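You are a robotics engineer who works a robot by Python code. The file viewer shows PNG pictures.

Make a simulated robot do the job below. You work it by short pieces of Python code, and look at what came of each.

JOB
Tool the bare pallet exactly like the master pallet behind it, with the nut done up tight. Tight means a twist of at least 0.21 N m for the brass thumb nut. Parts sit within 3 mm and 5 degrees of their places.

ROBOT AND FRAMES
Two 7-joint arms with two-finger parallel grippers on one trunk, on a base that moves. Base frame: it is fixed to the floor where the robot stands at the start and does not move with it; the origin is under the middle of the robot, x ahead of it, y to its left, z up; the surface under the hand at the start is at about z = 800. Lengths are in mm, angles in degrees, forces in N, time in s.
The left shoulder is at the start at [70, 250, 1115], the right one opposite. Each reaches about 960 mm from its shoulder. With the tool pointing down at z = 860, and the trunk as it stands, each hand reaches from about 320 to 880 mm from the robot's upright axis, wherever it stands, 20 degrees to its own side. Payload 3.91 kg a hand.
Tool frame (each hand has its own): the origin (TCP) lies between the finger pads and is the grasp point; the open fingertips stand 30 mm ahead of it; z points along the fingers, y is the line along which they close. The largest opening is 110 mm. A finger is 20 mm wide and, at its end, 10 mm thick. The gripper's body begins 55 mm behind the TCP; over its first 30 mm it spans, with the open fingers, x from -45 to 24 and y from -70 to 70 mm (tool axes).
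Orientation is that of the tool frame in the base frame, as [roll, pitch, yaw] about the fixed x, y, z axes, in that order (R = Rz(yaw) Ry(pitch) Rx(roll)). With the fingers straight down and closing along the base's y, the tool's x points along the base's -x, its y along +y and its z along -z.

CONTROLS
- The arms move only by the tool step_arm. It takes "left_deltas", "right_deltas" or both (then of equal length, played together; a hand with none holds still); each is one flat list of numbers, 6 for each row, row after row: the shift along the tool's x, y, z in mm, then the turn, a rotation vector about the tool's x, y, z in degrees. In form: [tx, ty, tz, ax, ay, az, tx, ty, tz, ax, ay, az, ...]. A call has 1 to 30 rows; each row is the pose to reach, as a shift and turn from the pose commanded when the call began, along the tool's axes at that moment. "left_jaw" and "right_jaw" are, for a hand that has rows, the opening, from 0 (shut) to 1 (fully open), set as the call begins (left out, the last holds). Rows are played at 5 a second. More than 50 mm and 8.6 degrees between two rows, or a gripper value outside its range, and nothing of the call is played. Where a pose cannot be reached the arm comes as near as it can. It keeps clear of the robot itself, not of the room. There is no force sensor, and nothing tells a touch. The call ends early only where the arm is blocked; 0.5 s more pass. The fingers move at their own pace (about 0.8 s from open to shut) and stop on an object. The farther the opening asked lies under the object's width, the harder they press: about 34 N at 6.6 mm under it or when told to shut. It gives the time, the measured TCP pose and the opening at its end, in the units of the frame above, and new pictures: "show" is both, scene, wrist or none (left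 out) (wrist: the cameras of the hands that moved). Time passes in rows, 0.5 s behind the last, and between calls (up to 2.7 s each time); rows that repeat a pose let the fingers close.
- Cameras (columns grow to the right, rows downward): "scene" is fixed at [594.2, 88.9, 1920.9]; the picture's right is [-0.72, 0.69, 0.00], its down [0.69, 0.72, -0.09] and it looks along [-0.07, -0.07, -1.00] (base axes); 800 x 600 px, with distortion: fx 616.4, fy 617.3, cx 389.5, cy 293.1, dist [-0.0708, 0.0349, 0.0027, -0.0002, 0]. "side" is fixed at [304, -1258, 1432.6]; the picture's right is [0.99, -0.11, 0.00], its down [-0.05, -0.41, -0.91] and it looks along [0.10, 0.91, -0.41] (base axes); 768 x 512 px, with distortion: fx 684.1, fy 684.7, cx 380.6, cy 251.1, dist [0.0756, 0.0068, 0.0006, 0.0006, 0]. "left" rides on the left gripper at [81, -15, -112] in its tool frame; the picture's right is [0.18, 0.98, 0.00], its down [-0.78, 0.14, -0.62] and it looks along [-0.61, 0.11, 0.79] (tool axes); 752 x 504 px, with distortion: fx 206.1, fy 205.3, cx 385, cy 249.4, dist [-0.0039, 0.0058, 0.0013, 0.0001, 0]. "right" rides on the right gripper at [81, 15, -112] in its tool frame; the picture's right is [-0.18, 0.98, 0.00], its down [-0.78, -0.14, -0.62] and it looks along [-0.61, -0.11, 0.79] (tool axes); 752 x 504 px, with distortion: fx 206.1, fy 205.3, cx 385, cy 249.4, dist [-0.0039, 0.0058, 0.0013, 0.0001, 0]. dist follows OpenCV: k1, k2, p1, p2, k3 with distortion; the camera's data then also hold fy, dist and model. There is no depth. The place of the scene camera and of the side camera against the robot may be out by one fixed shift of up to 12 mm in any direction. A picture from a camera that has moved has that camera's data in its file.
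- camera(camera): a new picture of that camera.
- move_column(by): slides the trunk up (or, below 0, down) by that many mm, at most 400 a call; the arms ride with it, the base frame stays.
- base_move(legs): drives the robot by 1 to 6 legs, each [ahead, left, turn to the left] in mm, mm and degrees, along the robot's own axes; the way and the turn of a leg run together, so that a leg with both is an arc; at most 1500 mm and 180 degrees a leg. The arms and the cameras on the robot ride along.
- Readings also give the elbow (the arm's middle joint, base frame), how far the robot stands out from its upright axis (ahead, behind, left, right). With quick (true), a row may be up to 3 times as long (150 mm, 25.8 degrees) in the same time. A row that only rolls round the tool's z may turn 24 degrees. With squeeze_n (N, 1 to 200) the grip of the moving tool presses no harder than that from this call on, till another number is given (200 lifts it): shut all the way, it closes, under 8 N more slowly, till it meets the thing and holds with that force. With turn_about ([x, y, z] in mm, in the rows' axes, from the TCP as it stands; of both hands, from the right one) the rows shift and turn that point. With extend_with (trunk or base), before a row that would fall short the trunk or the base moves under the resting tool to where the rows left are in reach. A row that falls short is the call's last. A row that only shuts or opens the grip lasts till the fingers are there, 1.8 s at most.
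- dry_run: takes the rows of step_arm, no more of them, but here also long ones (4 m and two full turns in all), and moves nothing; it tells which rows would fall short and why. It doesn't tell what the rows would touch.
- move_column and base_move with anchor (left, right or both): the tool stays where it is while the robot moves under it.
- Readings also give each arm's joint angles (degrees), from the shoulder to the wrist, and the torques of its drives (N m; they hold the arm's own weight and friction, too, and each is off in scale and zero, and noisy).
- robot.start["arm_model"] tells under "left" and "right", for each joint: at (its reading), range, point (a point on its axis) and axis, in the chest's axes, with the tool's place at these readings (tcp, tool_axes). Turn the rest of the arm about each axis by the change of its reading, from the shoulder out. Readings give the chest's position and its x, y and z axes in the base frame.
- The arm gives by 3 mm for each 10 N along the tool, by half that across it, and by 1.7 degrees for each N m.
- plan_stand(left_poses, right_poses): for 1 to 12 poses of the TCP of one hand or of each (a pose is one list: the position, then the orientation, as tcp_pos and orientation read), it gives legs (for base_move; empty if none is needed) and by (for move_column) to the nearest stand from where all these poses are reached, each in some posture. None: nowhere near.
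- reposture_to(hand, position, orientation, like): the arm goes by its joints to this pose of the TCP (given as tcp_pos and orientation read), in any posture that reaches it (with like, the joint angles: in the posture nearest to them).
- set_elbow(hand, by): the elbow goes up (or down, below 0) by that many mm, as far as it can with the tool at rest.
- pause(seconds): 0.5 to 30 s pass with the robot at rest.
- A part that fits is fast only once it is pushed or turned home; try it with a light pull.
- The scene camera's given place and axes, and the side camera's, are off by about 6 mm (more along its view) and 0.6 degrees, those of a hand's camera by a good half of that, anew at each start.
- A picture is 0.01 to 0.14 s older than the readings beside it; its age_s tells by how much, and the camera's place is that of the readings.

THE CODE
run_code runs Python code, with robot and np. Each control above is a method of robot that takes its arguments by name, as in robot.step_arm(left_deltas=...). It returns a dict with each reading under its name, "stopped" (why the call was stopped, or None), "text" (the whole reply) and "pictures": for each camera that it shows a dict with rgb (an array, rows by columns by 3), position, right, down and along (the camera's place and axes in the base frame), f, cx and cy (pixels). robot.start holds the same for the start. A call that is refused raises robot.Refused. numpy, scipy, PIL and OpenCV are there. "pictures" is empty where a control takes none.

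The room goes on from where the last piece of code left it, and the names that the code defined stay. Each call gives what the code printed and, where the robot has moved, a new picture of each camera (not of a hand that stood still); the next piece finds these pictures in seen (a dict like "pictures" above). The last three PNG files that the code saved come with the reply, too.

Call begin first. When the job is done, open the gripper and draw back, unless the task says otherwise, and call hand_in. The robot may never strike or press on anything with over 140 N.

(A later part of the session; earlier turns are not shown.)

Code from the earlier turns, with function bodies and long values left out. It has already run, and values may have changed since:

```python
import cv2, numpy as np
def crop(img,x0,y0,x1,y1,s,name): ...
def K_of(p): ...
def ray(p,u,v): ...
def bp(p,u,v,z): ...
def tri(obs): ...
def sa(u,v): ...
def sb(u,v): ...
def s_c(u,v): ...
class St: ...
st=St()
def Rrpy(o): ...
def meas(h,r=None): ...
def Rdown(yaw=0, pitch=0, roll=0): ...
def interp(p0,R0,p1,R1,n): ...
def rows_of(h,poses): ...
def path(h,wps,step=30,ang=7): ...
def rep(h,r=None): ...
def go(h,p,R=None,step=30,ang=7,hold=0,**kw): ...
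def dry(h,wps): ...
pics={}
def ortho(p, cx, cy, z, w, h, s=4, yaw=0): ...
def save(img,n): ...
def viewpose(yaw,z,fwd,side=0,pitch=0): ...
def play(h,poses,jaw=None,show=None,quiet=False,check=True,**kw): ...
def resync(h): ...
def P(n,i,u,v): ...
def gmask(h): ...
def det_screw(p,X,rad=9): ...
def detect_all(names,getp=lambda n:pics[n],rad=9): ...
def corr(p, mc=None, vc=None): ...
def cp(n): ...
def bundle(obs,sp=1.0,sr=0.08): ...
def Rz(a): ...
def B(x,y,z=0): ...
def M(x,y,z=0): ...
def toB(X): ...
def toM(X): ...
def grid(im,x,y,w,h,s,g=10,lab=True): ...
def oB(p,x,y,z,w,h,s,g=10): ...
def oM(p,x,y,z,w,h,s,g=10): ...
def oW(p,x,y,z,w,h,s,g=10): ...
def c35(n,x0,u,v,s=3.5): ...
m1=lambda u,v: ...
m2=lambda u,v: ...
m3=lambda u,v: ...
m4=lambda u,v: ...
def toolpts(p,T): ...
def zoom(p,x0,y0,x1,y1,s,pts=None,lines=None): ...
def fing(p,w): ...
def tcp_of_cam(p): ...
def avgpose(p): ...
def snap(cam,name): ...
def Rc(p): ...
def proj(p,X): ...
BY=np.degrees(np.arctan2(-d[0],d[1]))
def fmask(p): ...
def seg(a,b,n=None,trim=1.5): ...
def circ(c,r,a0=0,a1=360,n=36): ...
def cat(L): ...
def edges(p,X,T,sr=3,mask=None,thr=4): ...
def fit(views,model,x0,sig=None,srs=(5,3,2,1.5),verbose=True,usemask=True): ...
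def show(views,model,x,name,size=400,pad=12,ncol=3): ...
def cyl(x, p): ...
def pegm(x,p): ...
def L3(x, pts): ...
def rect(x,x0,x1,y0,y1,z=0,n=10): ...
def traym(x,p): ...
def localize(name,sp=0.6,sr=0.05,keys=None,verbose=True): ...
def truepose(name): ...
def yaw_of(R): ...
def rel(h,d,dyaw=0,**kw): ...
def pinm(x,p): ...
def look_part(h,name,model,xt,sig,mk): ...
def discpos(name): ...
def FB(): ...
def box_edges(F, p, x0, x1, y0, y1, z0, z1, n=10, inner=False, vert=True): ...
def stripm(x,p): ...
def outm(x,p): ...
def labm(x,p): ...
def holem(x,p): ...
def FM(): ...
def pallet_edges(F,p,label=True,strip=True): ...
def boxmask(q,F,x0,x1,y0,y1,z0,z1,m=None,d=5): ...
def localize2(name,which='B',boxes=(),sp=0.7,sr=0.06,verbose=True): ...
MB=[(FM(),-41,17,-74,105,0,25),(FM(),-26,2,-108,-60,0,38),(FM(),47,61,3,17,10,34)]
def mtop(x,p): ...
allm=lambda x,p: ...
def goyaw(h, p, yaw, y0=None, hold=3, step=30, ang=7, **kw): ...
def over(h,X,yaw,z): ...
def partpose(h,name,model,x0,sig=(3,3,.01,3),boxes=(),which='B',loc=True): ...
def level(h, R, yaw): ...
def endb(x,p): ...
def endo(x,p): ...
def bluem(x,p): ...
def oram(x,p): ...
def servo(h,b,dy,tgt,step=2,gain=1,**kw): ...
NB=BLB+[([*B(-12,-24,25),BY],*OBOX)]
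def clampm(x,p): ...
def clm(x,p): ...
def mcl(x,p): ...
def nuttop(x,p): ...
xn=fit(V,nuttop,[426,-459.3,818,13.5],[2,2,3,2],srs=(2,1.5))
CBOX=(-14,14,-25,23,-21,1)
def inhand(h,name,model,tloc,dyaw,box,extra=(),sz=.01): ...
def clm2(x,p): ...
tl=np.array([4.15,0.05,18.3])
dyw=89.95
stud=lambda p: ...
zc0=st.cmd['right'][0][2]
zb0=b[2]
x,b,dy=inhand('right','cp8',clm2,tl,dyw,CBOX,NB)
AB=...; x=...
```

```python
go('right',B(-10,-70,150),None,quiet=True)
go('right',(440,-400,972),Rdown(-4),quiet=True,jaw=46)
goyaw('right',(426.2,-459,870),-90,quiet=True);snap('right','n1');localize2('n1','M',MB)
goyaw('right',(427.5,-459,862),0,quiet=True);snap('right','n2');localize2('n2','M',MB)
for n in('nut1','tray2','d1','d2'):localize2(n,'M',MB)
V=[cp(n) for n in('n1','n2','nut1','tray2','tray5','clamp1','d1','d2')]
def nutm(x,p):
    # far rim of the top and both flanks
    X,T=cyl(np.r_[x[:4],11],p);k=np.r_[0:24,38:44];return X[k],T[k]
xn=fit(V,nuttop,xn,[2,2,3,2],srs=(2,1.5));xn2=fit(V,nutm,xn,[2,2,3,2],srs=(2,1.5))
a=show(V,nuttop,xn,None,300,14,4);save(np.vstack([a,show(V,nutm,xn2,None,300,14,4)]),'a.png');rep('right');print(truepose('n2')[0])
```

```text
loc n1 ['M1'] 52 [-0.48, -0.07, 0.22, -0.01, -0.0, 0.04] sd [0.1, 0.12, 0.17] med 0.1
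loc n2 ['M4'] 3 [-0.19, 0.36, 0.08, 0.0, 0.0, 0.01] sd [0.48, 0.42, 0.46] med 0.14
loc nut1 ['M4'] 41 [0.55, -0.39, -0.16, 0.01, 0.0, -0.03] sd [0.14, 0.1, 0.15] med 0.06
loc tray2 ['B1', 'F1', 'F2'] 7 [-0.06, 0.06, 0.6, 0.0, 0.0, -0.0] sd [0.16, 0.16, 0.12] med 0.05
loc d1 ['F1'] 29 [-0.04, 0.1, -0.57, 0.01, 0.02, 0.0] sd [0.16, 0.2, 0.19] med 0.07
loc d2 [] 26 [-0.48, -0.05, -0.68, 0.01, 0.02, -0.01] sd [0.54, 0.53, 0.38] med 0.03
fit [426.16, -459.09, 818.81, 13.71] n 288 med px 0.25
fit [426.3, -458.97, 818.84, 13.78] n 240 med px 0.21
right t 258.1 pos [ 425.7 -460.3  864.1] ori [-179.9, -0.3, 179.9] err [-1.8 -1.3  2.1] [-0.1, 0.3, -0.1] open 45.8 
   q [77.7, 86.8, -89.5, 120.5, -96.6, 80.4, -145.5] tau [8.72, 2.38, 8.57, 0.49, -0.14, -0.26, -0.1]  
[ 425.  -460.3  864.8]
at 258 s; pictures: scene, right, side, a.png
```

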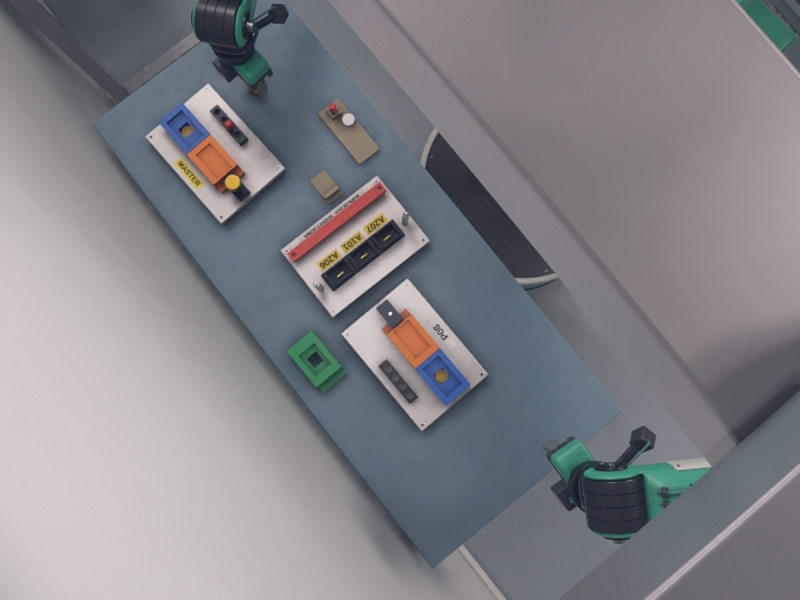

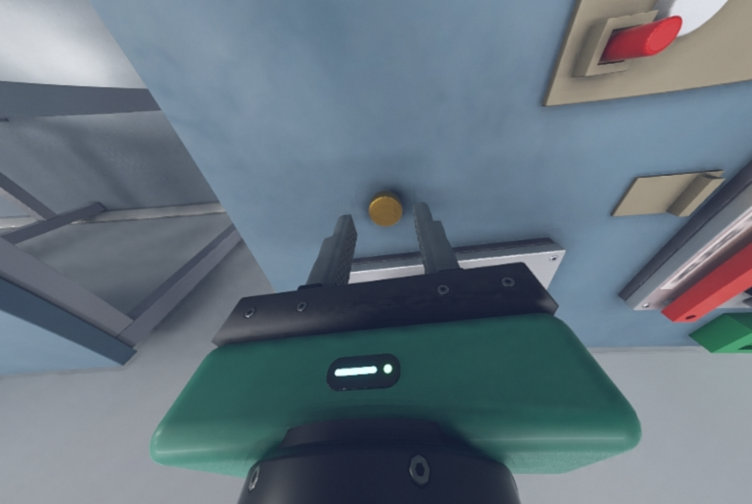

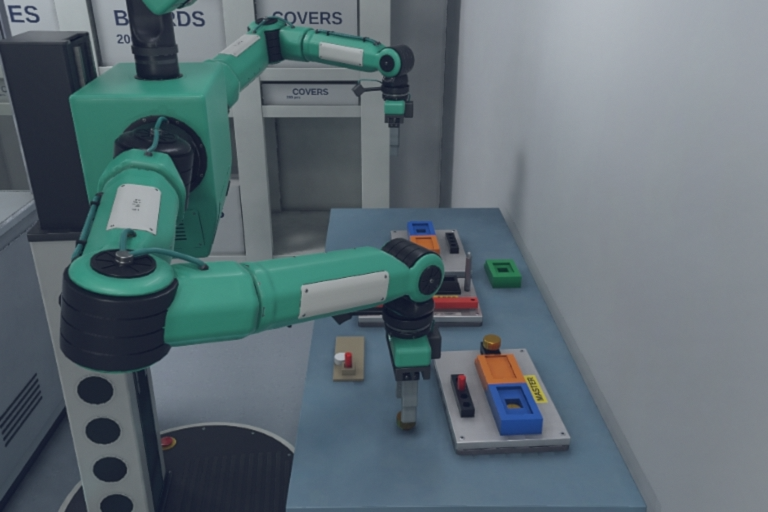

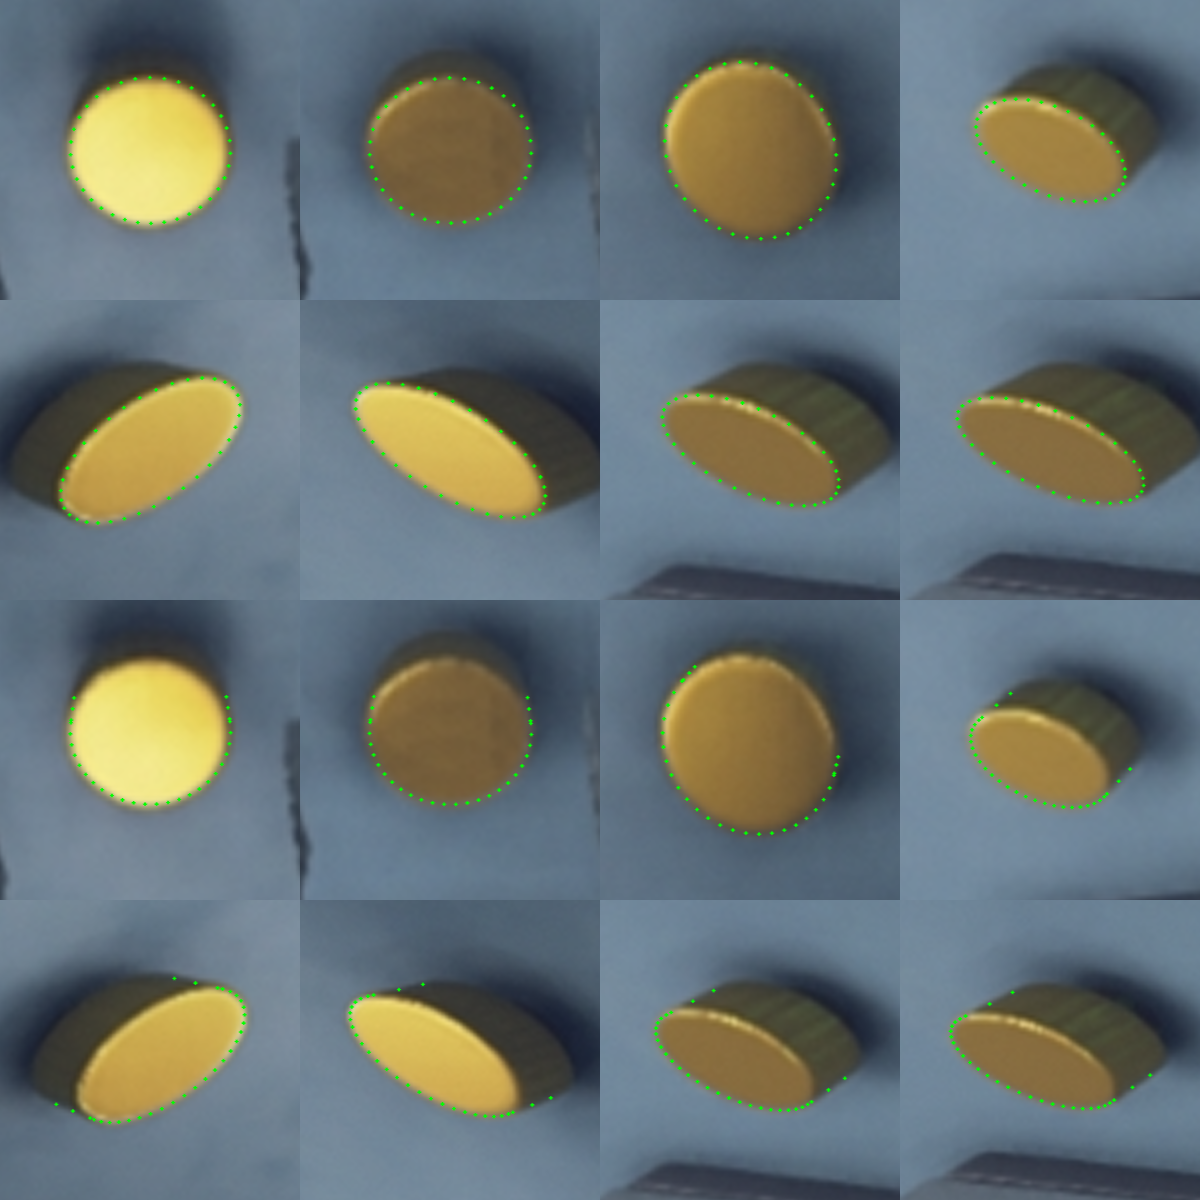

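```python
NT=np.array([426.22,-459.03,818.82])
def nutfit(name,X0,sz=.01):
    return fit([cp(name)],nutm,np.r_[X0,13.78],[2,2,sz,.01],srs=(2.5,1.5),verbose=False)
def nutlook(name):
    snap('right',name);localize2(name,'M',MB);t,R=truepose(name);x=nutfit(name,NT);print('  tcp',t,'nut',np.round(x[:3],2).tolist(),'in tool',np.round(R.T@(x[:3]-t),2).tolist(),'tilt',np.round(np.degrees(R[:2,2]),2).tolist());return x,t,R
goyaw('right',(428.5,-457.8,860),-90,quiet=True)
x,t,R=nutlook('n3')
rel('right',x[:3]+[0,0,20]-t,step=5,hold=2);x,t,R=nutlook('n4')
rel('right',(x[:3]+[0,0,20]-t)*.8,step=5,hold=1);x,t,R=nutlook('n5')
show([cp('n5')],nutm,x,'a.png',600,30)
```

```text
loc n3 ['M1'] 51 [-0.81, -0.57, 0.59, -0.01, -0.0, 0.05] sd [0.1, 0.13, 0.17] med 0.13
  tcp [ 426.1 -458.   862.5] nut [426.04, -458.87, 818.82] in tool [-0.75, 0.12, 43.64] tilt [-0.23, -0.18]
right t 263.2 pos [ 426.8 -459.2  838.2] ori [-179.8, 0.2, 90.0] err [-1.6 -0.5  1.8] [-0.2, 0.2, -0.0] open 45.8 
   q [70.8, 85.7, -86.3, 119.5, -99.2, 77.4, -55.0] tau [9.37, 4.6, 8.56, 1.36, -0.14, -0.23, -0.13]  
loc n4 [] 43 [-0.37, 0.47, 0.7, 0.0, -0.01, 0.01] sd [0.1, 0.11, 0.18] med 0.22
  tcp [ 426.4 -458.7  838.7] nut [426.11, -458.92, 818.82] in tool [-0.16, -0.22, 19.84] tilt [-0.17, -0.19]
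right t 263.9 pos [ 427.4 -459.1  837.4] ori [-179.8, 0.2, 89.9] err [-0.8 -0.2  0.9] [-0.2, 0.2, -0.1] open 45.8 
   q [70.7, 85.8, -86.3, 119.6, -99.2, 77.3, -55.1] tau [9.46, 4.5, 8.65, 1.23, -0.05, -0.22, -0.18]  
loc n5 [] 44 [-0.75, -0.5, 0.29, -0.0, -0.0, 0.0] sd [0.1, 0.11, 0.17] med 0.16
  tcp [ 425.6 -459.1  838.4] nut [426.12, -458.96, 818.82] in tool [0.19, 0.6, 19.57] tilt [-0.21, -0.22]
at 264 s; pictures: scene, right, side, a.png
```

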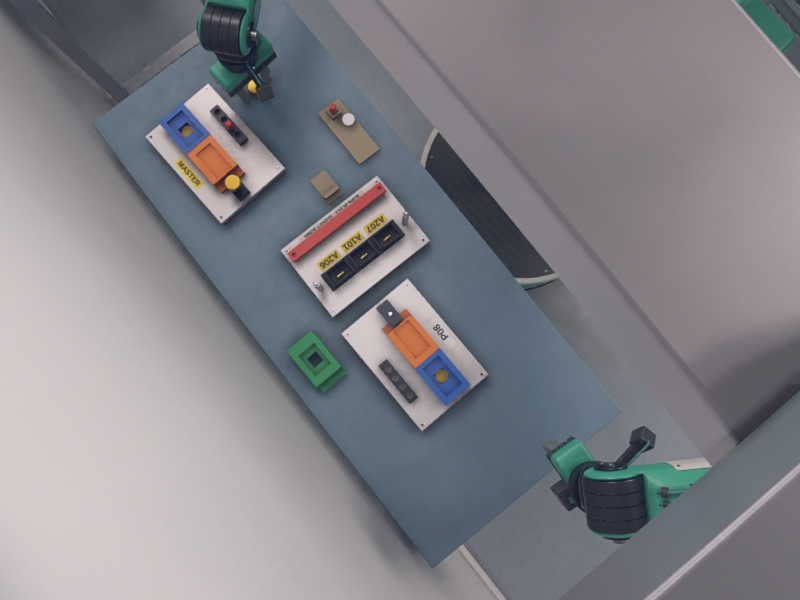

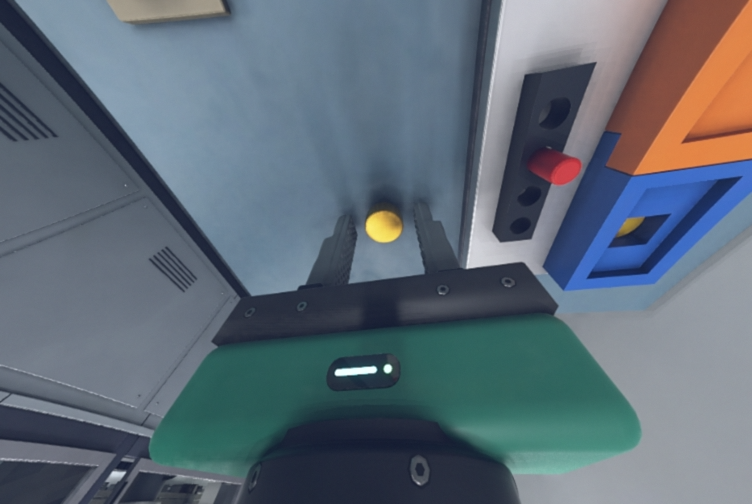

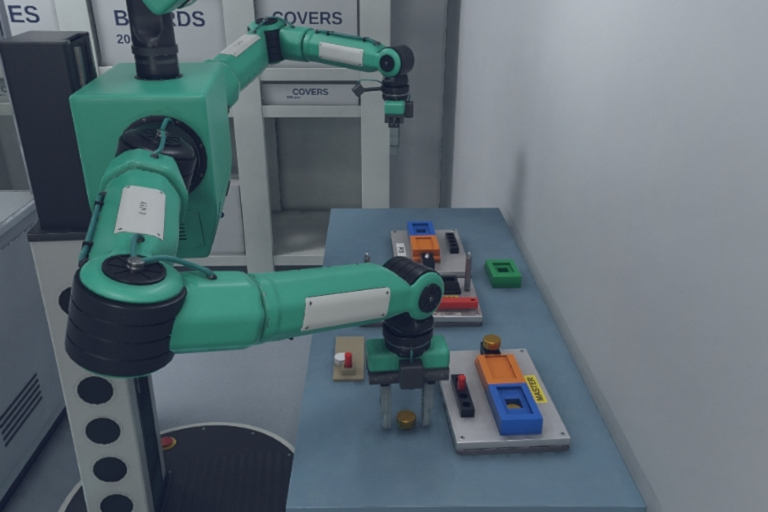

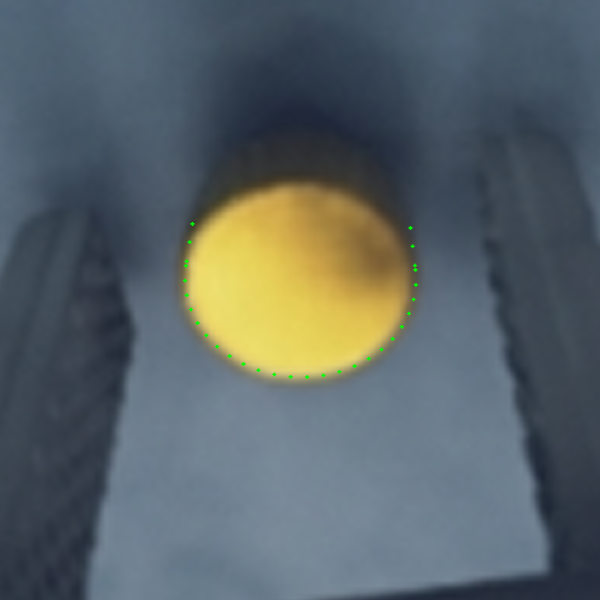

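```python
rel('right',[0,0,0],jaw=33,hold=1,quiet=True)
rel('right',[0,0,0],jaw=0,squeeze_n=25,hold=6)
x,t,R=nutlook('n6');ntl=R.T@(x[:3]-t);a=show([cp('n6')],nutm,x,None,600,30)
assert 24<st.last['right_opening']<30
rel('right',[0,0,20],step=6,quiet=True)
rel('right',[0,0,120],step=25,quiet=True)
T=B(-12,-83,0)
goyaw('right',(T[0],T[1],978),BY-90,quiet=True,step=25)
go('right',(T[0],T[1],895),None,step=15,hold=3)
def nuthand(name,verbose=True):
    snap('right',name);t,R=pics[name]['tcp'];x0=np.r_[t+R@ntl,0]
    localize2(name,'B',AB+[(x0,-15,15,-15,15,-20,1)],verbose=verbose);t,R=truepose(name);x=nutfit(name,t+R@ntl);b=toB(x[:3])
    if verbose:print('   in tool',np.round(R.T@(x[:3]-t),2).tolist(),'| in B',np.round(b,2).tolist(),'tcp',np.round(toB(t),2).tolist(),'tilt',np.round(np.degrees(R[:2,2]),2).tolist())
    return x,b
x,b=nuthand('np1')
save(np.hstack([a,show([cp('np1')],nutm,x,None,600,30)]),'a.png')
```

```text
right t 266.5 pos [ 425.1 -457.6  838. ] ori [-179.9, -0.2, 89.8] err [-3.1  1.3  1.5] [0.2, 0.1, -0.2] open 26.9 
   q [70.7, 85.9, -86.3, 119.7, -99.0, 77.2, -55.1] tau [9.16, 4.66, 8.68, 0.94, -0.13, -0.3, -0.15]  
loc n6 [] 43 [-0.23, -0.3, 0.17, -0.03, -0.0, 0.05] sd [0.1, 0.13, 0.17] med 0.17
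  tcp [ 425.1 -458.2  838.6] nut [424.83, -458.47, 818.82] in tool [-0.29, -0.21, 19.81] tilt [-0.13, 0.08]
right t 277.4 pos [542.9  32.2 894.6] ori [179.8, 0.2, 85.6] err [-1.9 -2.6 -0.4] [-0.21, -0.18, -0.04] open 26.9 
   q [80.9, 14.1, -84.3, 95.4, -99.0, 94.4, -5.1] tau [23.61, -0.57, 9.82, 1.04, -0.06, -0.26, -0.2]  
loc np1 ['B1', 'B3', 'F2', 'F3'] 96 [-0.16, 0.67, -0.19, 0.01, -0.02, 0.02] sd [0.09, 0.08, 0.08] med 0.09
   in tool [-0.39, -0.18, 19.81] | in B [-13.99, -85.06, 53.93] tcp [-13.88, -84.56, 73.74] tilt [0.2, -0.32]
at 277 s; pictures: scene, right, side, a.png
```

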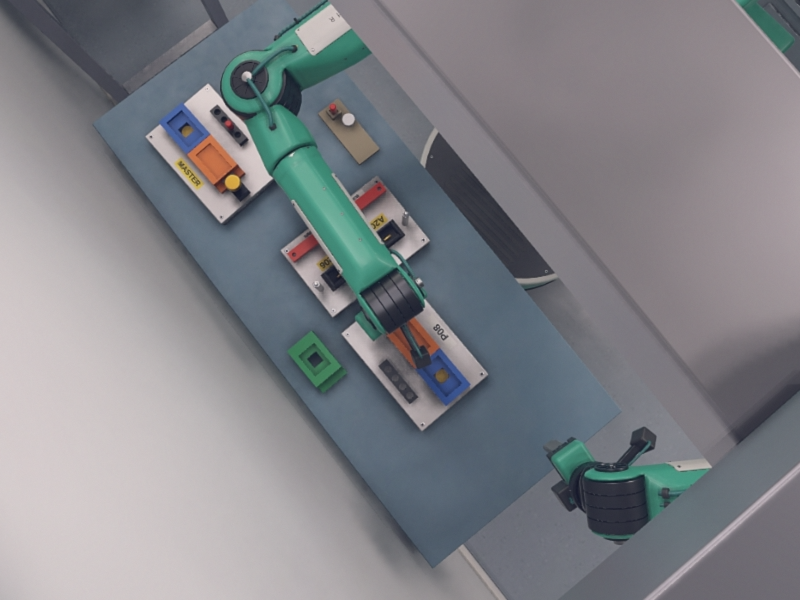

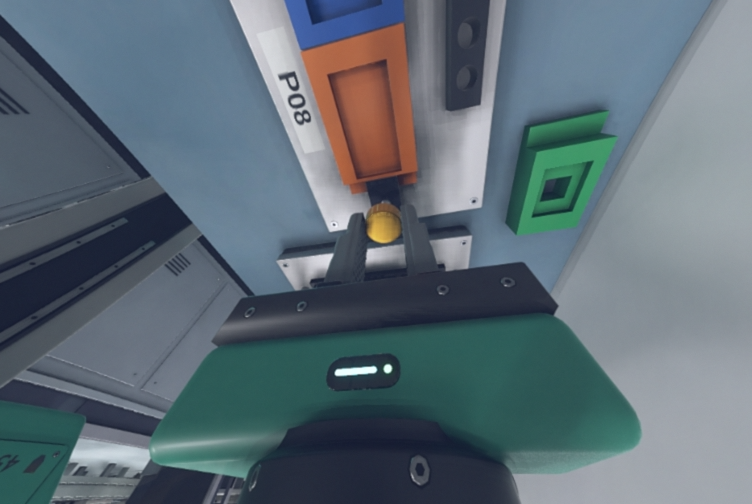

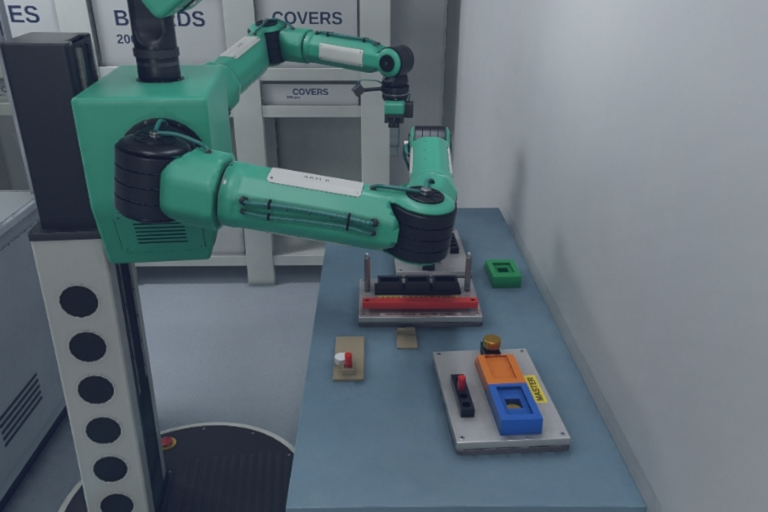

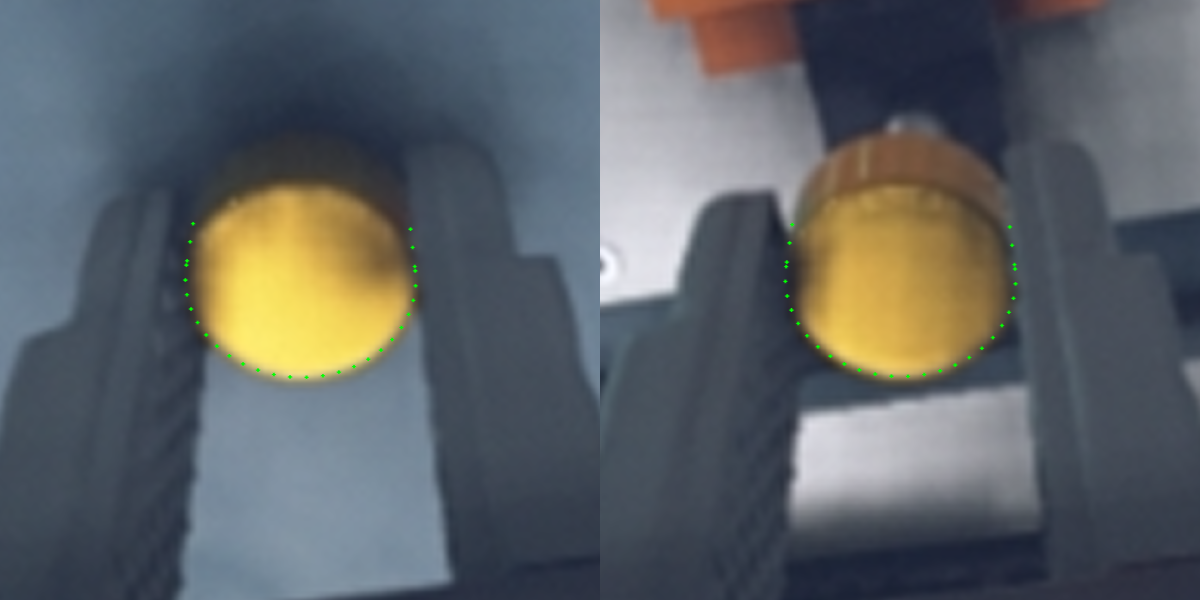

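```python
ntl=np.array([-.33,-.19,19.8])
def spin(h,yaw,dz=0,dxy=(0,0),rate=20,hold=1,jaw=None,quiet=True,**kw):
    p0,R0=st.cmd[h];y0=st.yaw[h];n=max(1,int(np.ceil(abs(yaw-y0)/rate)));d=np.r_[dxy,dz]
    poses=[(p0+d*k/n,Rz((yaw-y0)*k/n)@R0) for k in range(1,n+1)]
    r=play(h,poses+[poses[-1]]*hold,jaw=jaw,quiet=quiet,**kw);st.yaw[h]=yaw;return r
def taus(n=4):
    T=[st.last['right_joint torques']]
    for i in range(n-1):
        r=robot.pause(seconds=.5);st.last=r;T.append(r['right_joint torques'])
    return np.mean(T,0)
servo('right',b,0,[-12,-83,53],quiet=True)
for y in(-20,55): spin('right',y,rate=8)
base={}
for y in(55,0,-60,-120,-180,-250):
    spin('right',y,rate=8);x,b=nuthand('np2',False);T=taus(4);t,R=truepose('np2');base[y]=(b,T)
    print(y,np.round(b,2).tolist(),'tilt',np.round(np.degrees(R[:2,2]),2).tolist(),'tau',np.round(T,2).tolist(),st.last['right_joint angles'][6],st.last['right_elbow'])
```

```text
55 [-10.12, -82.5, 53.21] tilt [-0.15, -0.25] tau [23.27, -0.56, 9.91, 0.27, -0.14, -0.24, -0.14] -154.1 [462.2, -327.9, 1089.2]
0 [-10.61, -81.7, 52.79] tilt [0.02, -0.2] tau [23.41, -0.5, 9.85, 0.55, -0.12, -0.26, -0.18] -99.7 [460.1, -326.6, 1082.0]
-60 [-10.2, -82.11, 52.66] tilt [0.0, -0.15] tau [23.44, -0.64, 9.82, 0.91, -0.15, -0.27, -0.19] -39.8 [461.1, -323.8, 1071.6]
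-120 [-10.37, -81.75, 52.97] tilt [-0.07, -0.23] tau [23.52, -0.71, 9.76, 1.34, -0.16, -0.28, -0.19] 19.9 [457.8, -325.2, 1063.5]
-180 [-11.52, -81.61, 52.64] tilt [-0.06, -0.44] tau [23.24, -1.1, 9.62, 2.19, -0.19, -0.24, -0.19] 79.4 [452.1, -319.6, 1038.3]
-250 [-9.84, -80.87, 53.26] tilt [-0.11, -0.25] tau [23.15, -1.18, 9.56, 2.39, -0.15, -0.22, -0.19] 148.7 [451.5, -317.9, 1030.7]
at 303 s; pictures: scene, right, side
```

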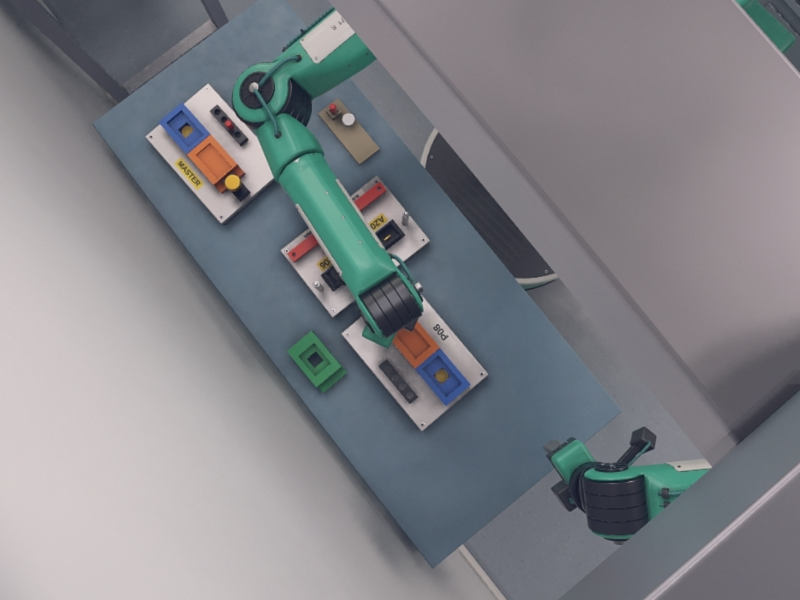

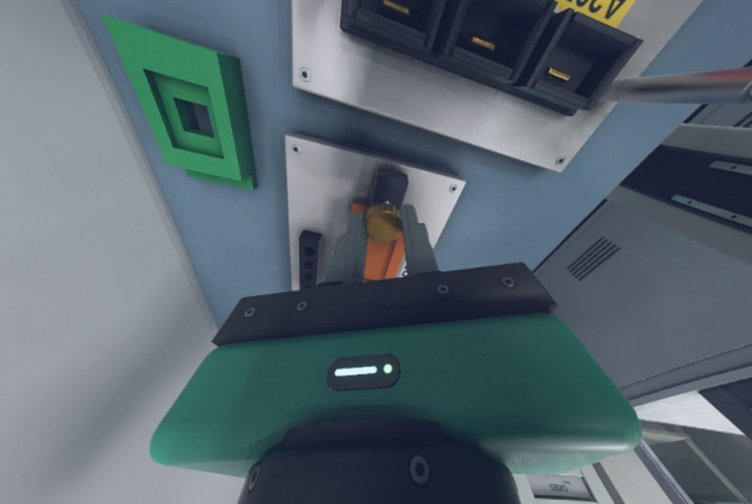

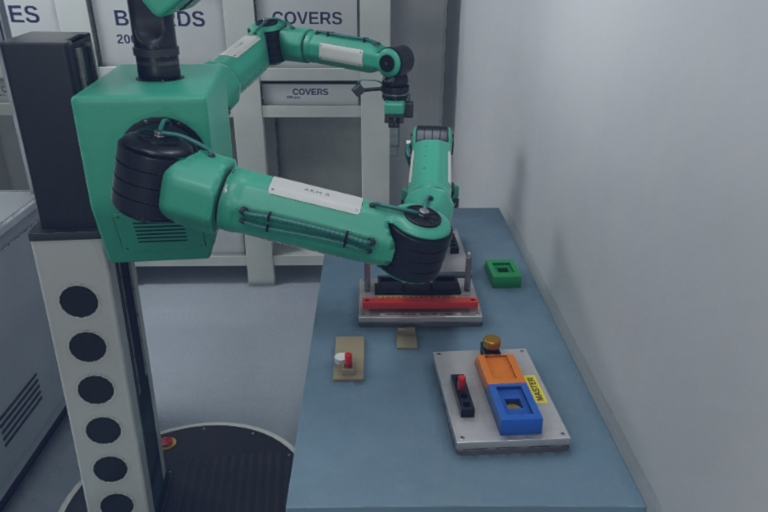

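```python
r=robot.set_elbow(hand='right',by=90);st.last=r;print(r['stopped'],r['right_elbow']);rep('right')
spin('right',55,rate=16,hold=2);print(st.last['right_elbow'])
x,b=nuthand('np3')
servo('right',b,0,[-12,-83,50],gain=.8);x,b=nuthand('np3')
servo('right',b,0,[-12,-83,47.5],gain=.7);x,b=nuthand('np3')
```

```text
None [464.6, -326.7, 1125.4]
right t 304.1 pos [547.3  36.3 893.8] ori [179.7, -0.1, -69.9] err [ 0.3 -0.4 -0.3] [-0.2, 0.25, 0.1] open 26.9 
   q [89.6, 13.6, -95.7, 94.2, -90.9, 84.3, 150.6] tau [23.77, -0.04, 10.14, -0.8, -0.14, -0.18, -0.18]  
Traceback (most recent call last):
  File "code55", line 3, in <module>
    spin('right',55,rate=16,hold=2);print(st.last['right_elbow'])
    ~~~~^^^^^^^^^^^^^^^^^^^^^^^^^^^
  File "code54", line 6, in spin
    r=play(h,poses+[poses[-1]]*hold,jaw=jaw,quiet=quiet,**kw);st.yaw[h]=yaw;return r
  File "code9", line 9, in play
    if 'every row is in reach' not in t: raise RuntimeError(t)
                                         ^^^^^^^^^^^^^^^^^^^^^
RuntimeError: right hand would fall short: row 12, 13, 14, 15, 16, 17, 18, 19, 20, 21, 22 (row 12: joint 3, 7 at its end (1 is at the shoulder); short by 3.0 mm and 128.0 degrees; another posture of the arm reaches the last pose; with extend_with the robot looks for a place from which the rows are in reach)
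at 304 s; pictures: scene, side
```

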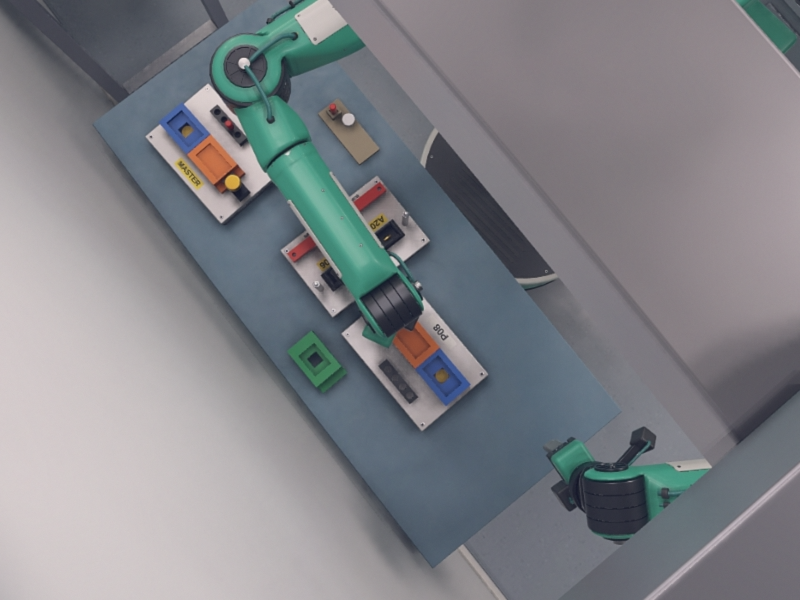

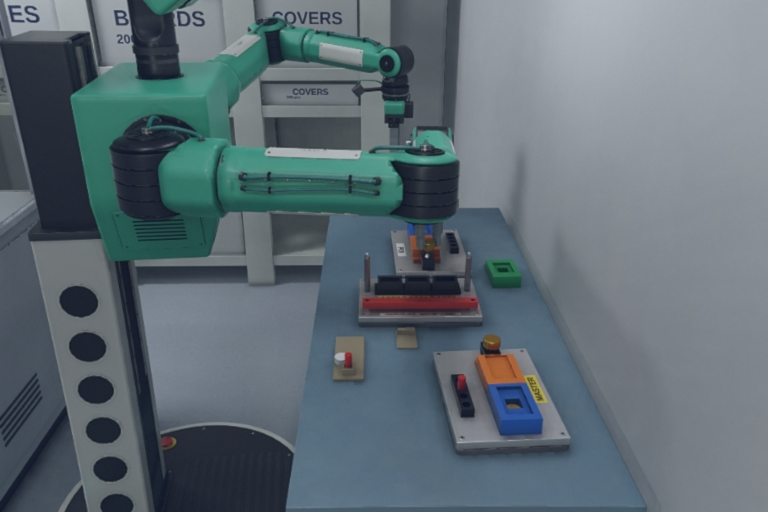

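```python
spin1=spin
def spin(h,yaw,dz=0,dxy=(0,0),hold=1,**kw):
    y0=st.yaw[h];n=max(1,int(np.ceil(abs(yaw-y0)/160)))
    for k in range(1,n+1): r=spin1(h,y0+(yaw-y0)*k/n,dz/n,np.array(dxy,float)/n,hold=hold if k==n else 0,**kw)
    return r
spin('right',55,rate=16,hold=2);print(st.last['right_elbow'])
x,b=nuthand('np3')
servo('right',b,0,[-12,-83,50],gain=.8);x,b=nuthand('np3')
servo('right',b,0,[-12,-83,47.5],gain=.7);x,b=nuthand('np3')
```

```text
[463.1, -327.4, 1128.4]
loc np3 ['B1', 'B3', 'F3'] 72 [0.95, 0.58, -0.37, -0.01, -0.03, -0.06] sd [0.11, 0.11, 0.14] med 0.11
   in tool [0.23, -0.27, 19.8] | in B [-9.66, -82.2, 52.66] tcp [-9.78, -81.84, 72.46] tilt [-0.02, -0.06]
right t 309.7 pos [544.3  36.  892.3] ori [-180.0, -0.1, -125.4] err [-0.8 -0.2  0.9] [-0.08, 0.06, -0.4] open 26.9 
   q [90.1, 13.7, -96.5, 94.7, -90.6, 83.5, -153.7] tau [23.36, -0.61, 9.67, -0.8, -0.21, -0.27, -0.1]  
loc np3 ['B1', 'B3', 'F3'] 69 [0.07, 0.53, 0.23, -0.01, -0.02, -0.02] sd [0.1, 0.11, 0.13] med 0.12
   in tool [0.43, -0.59, 19.8] | in B [-12.26, -82.61, 50.99] tcp [-12.52, -81.9, 70.79] tilt [-0.05, -0.09]
right t 310.4 pos [545.4  36.3 888.5] ori [-180.0, -0.1, -125.4] err [0.2 0.4 0.6] [-0.08, 0.06, -0.4] open 26.9 
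   q [89.8, 13.6, -96.7, 94.5, -90.9, 83.3, -153.7] tau [23.4, -0.47, 9.92, -0.76, -0.21, -0.3, -0.12]  
loc np3 ['B1', 'B3', 'F3'] 66 [-0.67, 0.37, -0.79, -0.02, -0.02, -0.01] sd [0.09, 0.11, 0.13] med 0.1
   in tool [0.56, -0.58, 19.8] | in B [-11.94, -82.3, 46.8] tcp [-12.12, -81.5, 66.6] tilt [-0.08, -0.05]
at 310 s; pictures: scene, right, side
```

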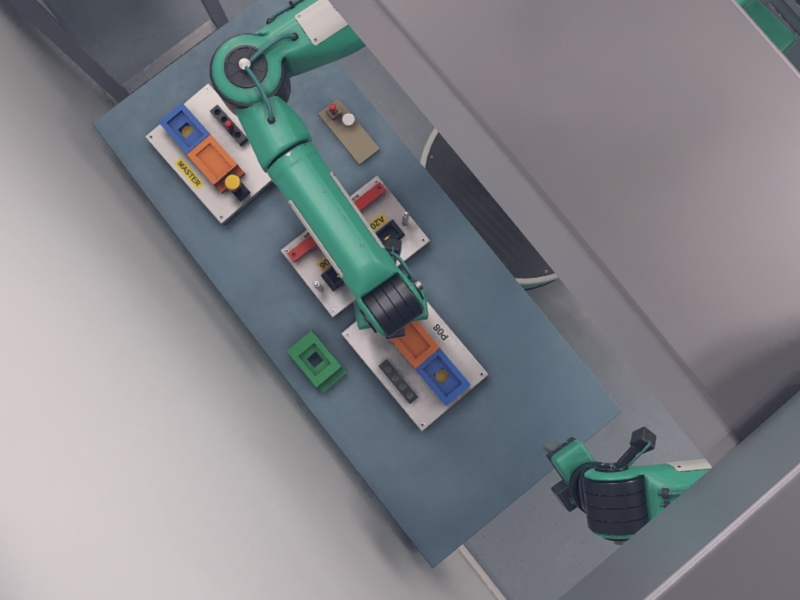

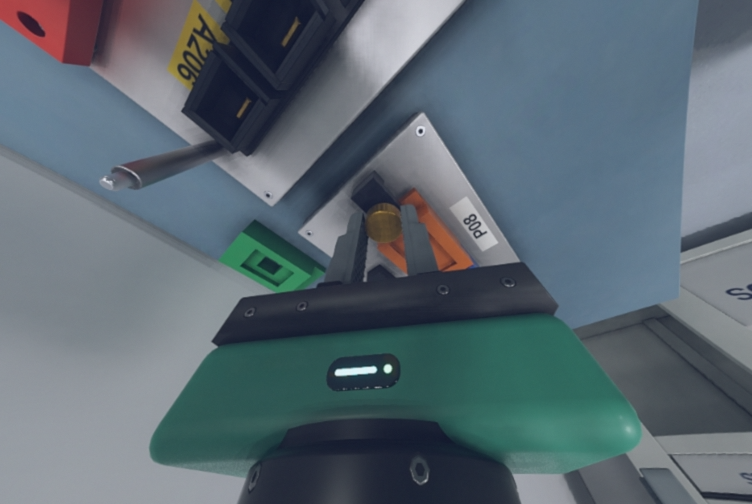

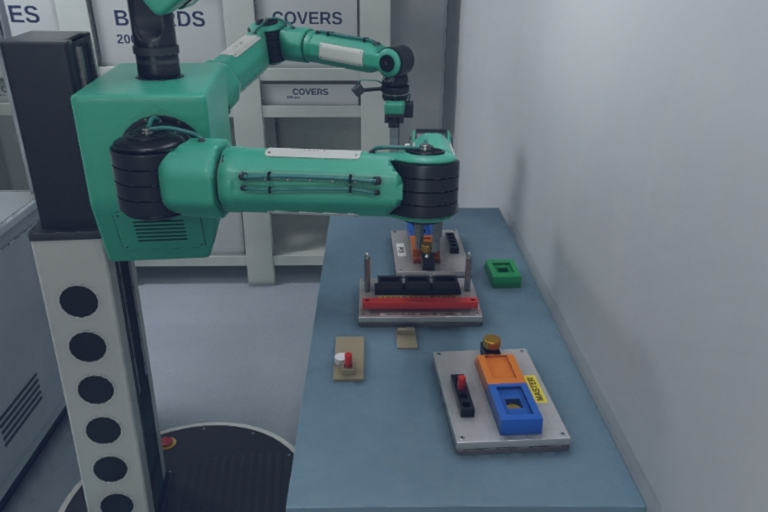

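```python
def nutB(name):
    snap('right',name);t,R=pics[name]['tcp'];x0=np.r_[t+R@ntl,0]
    localize2(name,'B',AB+[(x0,-15,15,-15,15,-20,1)],verbose=False);t,R=truepose(name);X=t+R@ntl;b=toB(X)
    print('  nut in B',np.round(b,2).tolist(),'cmd',np.round(toB(st.cmd['right'][0])-[0,0,ntl[2]],2).tolist(),'yaw',round(st.yaw['right'],1),round(yaw_of(R),2),'tau',st.last['right_joint torques'],'open',st.last['right_opening']);return np.r_[X,13.78],b
x,b=nutB('np4');a=show([cp('np4')],nuttop,x,None,500,20)
servo('right',b,0,[-12,-83,46.8],gain=.8,quiet=True);x,b=nutB('np4')
servo('right',b,0,[-12,-83,46.3],gain=.5,quiet=True);x,b=nutB('np4')
for i in range(3):
    rel('right',[0,0,-1.2],step=1,hold=1,quiet=True);x,b=nutB('np5')
save(np.hstack([a,show([cp('np5')],nuttop,x,None,500,20)]),'a.png')
```

```text
nut in B [-11.81, -81.34, 46.81] cmd [-11.7, -81.86, 46.02] yaw 55.0 54.64 tau [23.4, -0.47, 9.92, -0.76, -0.21, -0.3, -0.12] open 26.9
  nut in B [-12.06, -83.43, 46.66] cmd [-11.85, -83.19, 46.01] yaw 55.0 54.65 tau [23.39, -0.17, 9.79, -0.76, -0.14, -0.27, -0.13] open 26.9
  nut in B [-11.79, -83.15, 45.48] cmd [-11.82, -82.97, 45.65] yaw 55.0 54.63 tau [23.26, -0.54, 9.76, -0.85, -0.25, -0.3, -0.11] open 26.9
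  nut in B [-11.59, -82.91, 44.34] cmd [-11.82, -82.97, 44.45] yaw 55.0 54.63 tau [23.27, -0.57, 9.72, -0.88, -0.25, -0.29, -0.14] open 26.9
  nut in B [-11.52, -82.87, 42.99] cmd [-11.82, -82.97, 43.25] yaw 55.0 54.61 tau [23.6, -0.07, 9.98, -0.46, -0.3, -0.34, -0.14] open 26.9
  nut in B [-11.55, -82.87, 43.01] cmd [-11.82, -82.97, 42.05] yaw 55.0 54.62 tau [23.24, 0.33, 9.4, 0.03, 0.14, 0.02, -0.14] open 26.9
at 314 s; pictures: scene, right, side, a.png
```

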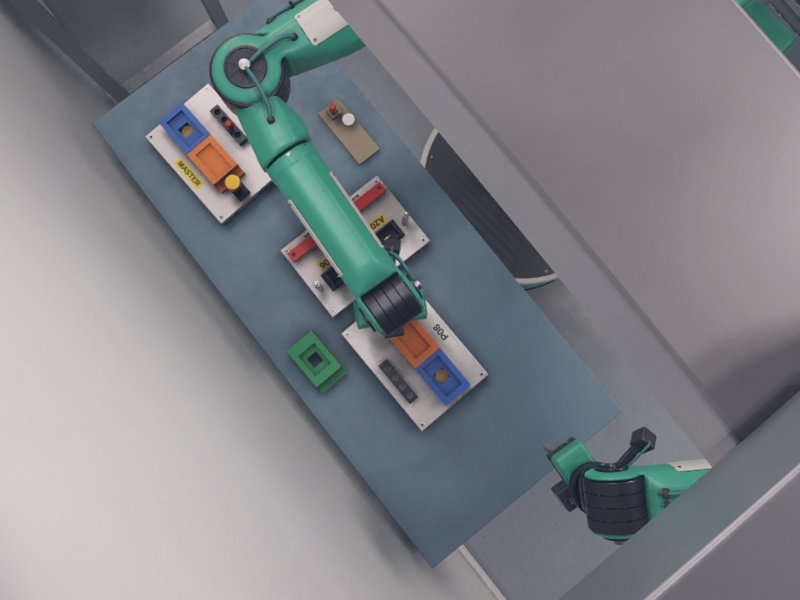

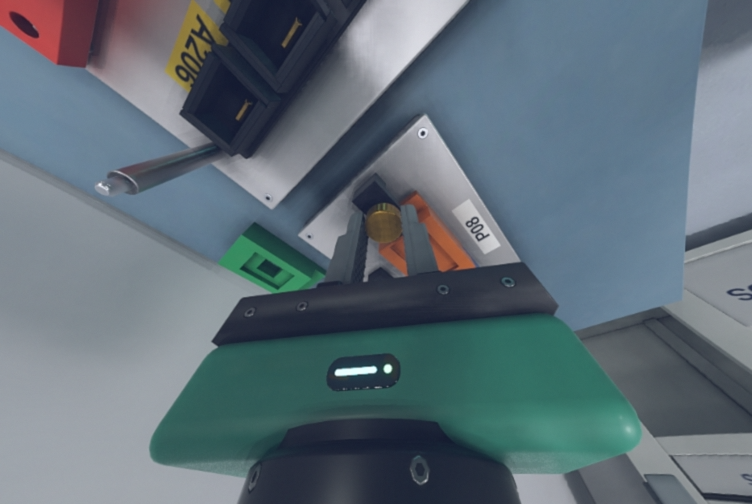

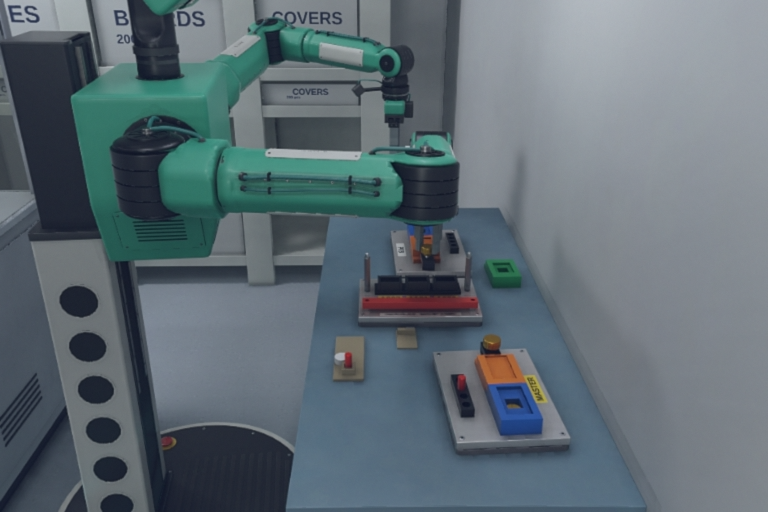

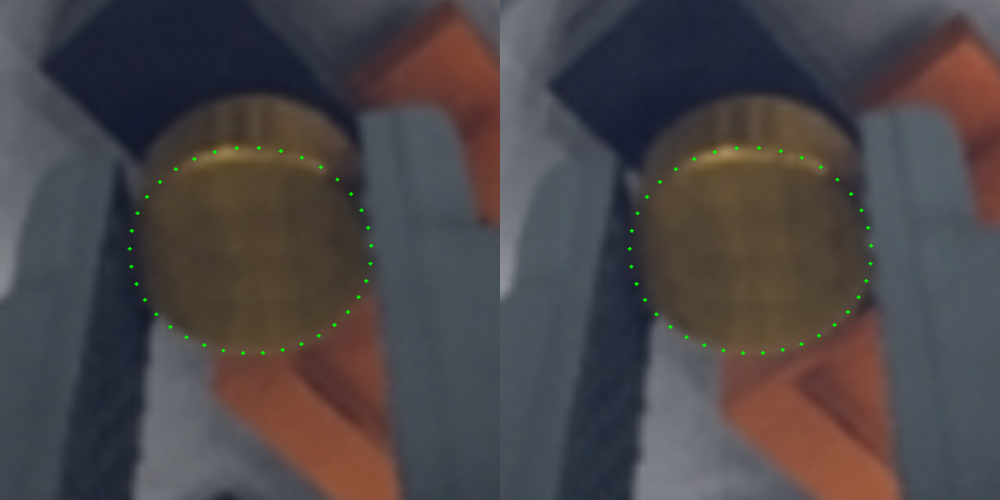

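```python
rel('right',[-0.2,0,-0.4],hold=0,quiet=True)
for y in(0,-60,-120,-180,-250):
    spin('right',y,dz=-0.22,rate=8);x,b=nutB('nt')
    if abs(st.last['right_joint torques'][6]+.18)>.25:break
show([cp('nt')],nuttop,x,'a.png',500,20)
```

```text
nut in B [-11.67, -83.28, 42.97] cmd [-12.02, -82.99, 41.43] yaw 0.0 -0.14 tau [21.61, 0.5, 7.85, 0.26, 0.56, 0.58, -0.19] open 26.9
  nut in B [-12.13, -83.53, 42.67] cmd [-12.02, -82.99, 41.21] yaw -60.0 -60.23 tau [22.05, 1.51, 8.11, -1.38, -0.29, 0.42, -0.07] open 26.9
  nut in B [-12.51, -83.1, 42.69] cmd [-12.02, -82.99, 40.99] yaw -120.0 -120.05 tau [22.3, 0.36, 9.34, 0.37, 0.26, 0.18, -0.15] open 26.9
  nut in B [-12.31, -82.81, 42.23] cmd [-12.02, -82.99, 40.77] yaw -180.0 -179.94 tau [22.61, 1.16, 8.85, -0.26, -0.2, 0.35, -0.13] open 26.9
  nut in B [-11.89, -82.8, 42.11] cmd [-12.02, -82.99, 40.55] yaw -250.0 110.06 tau [21.57, 0.42, 8.44, 0.24, 0.09, 0.22, -0.11] open 26.9
at 324 s; pictures: scene, right, side, a.png
```

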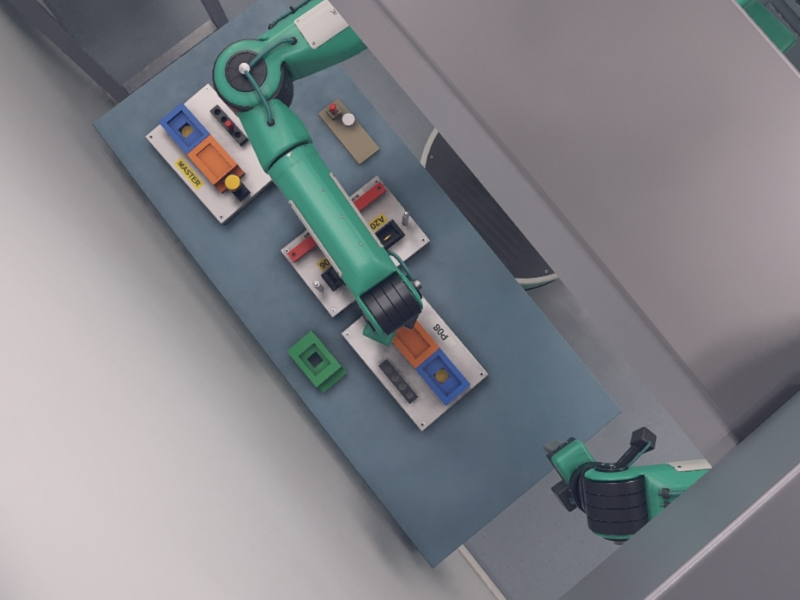

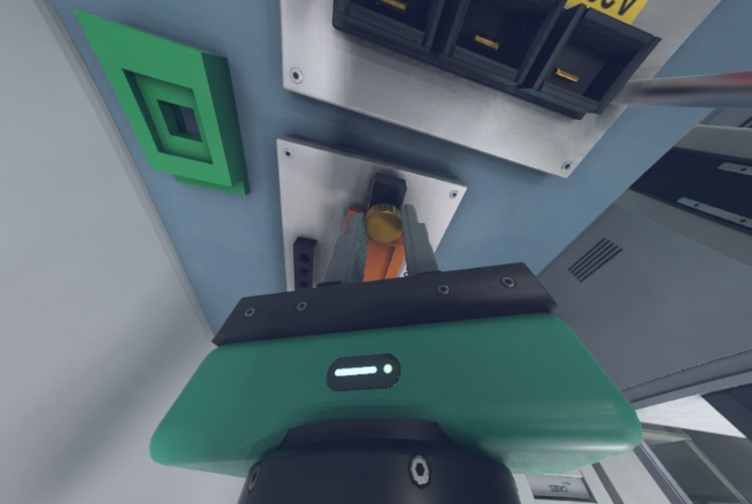

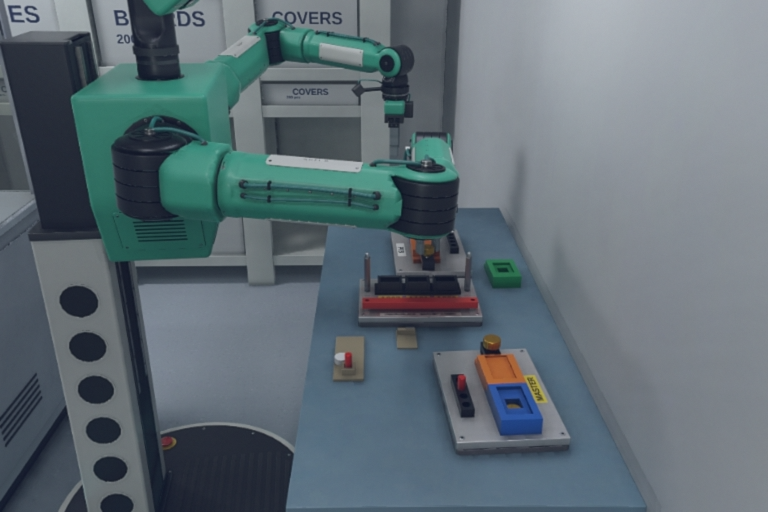

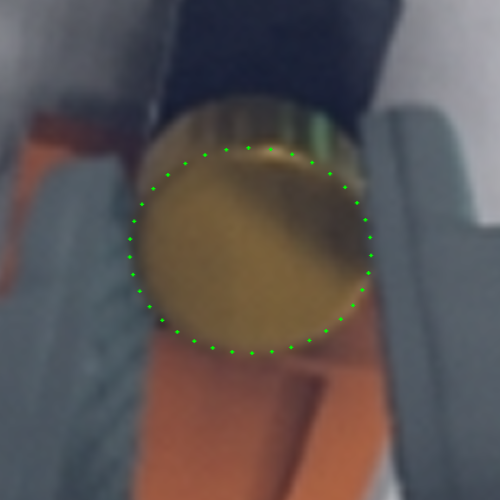

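```python
rel('right',[0,0,3.2],step=1,hold=2,quiet=True);x,b=nutB('nt')
rel('right',[0,0,-1.7],step=1,hold=1,quiet=True);x,b=nutB('nt')
```

```text
nut in B [-11.95, -82.71, 42.09] cmd [-12.02, -82.99, 43.75] yaw -250.0 109.63 tau [24.4, -0.27, 10.89, 1.94, 0.72, 0.11, -0.14] open 26.9
  nut in B [-11.82, -82.78, 42.08] cmd [-12.02, -82.99, 42.05] yaw -250.0 109.76 tau [24.79, -0.59, 10.87, -0.25, -0.3, -0.18, -0.26] open 26.9
at 326 s; pictures: scene, side
```

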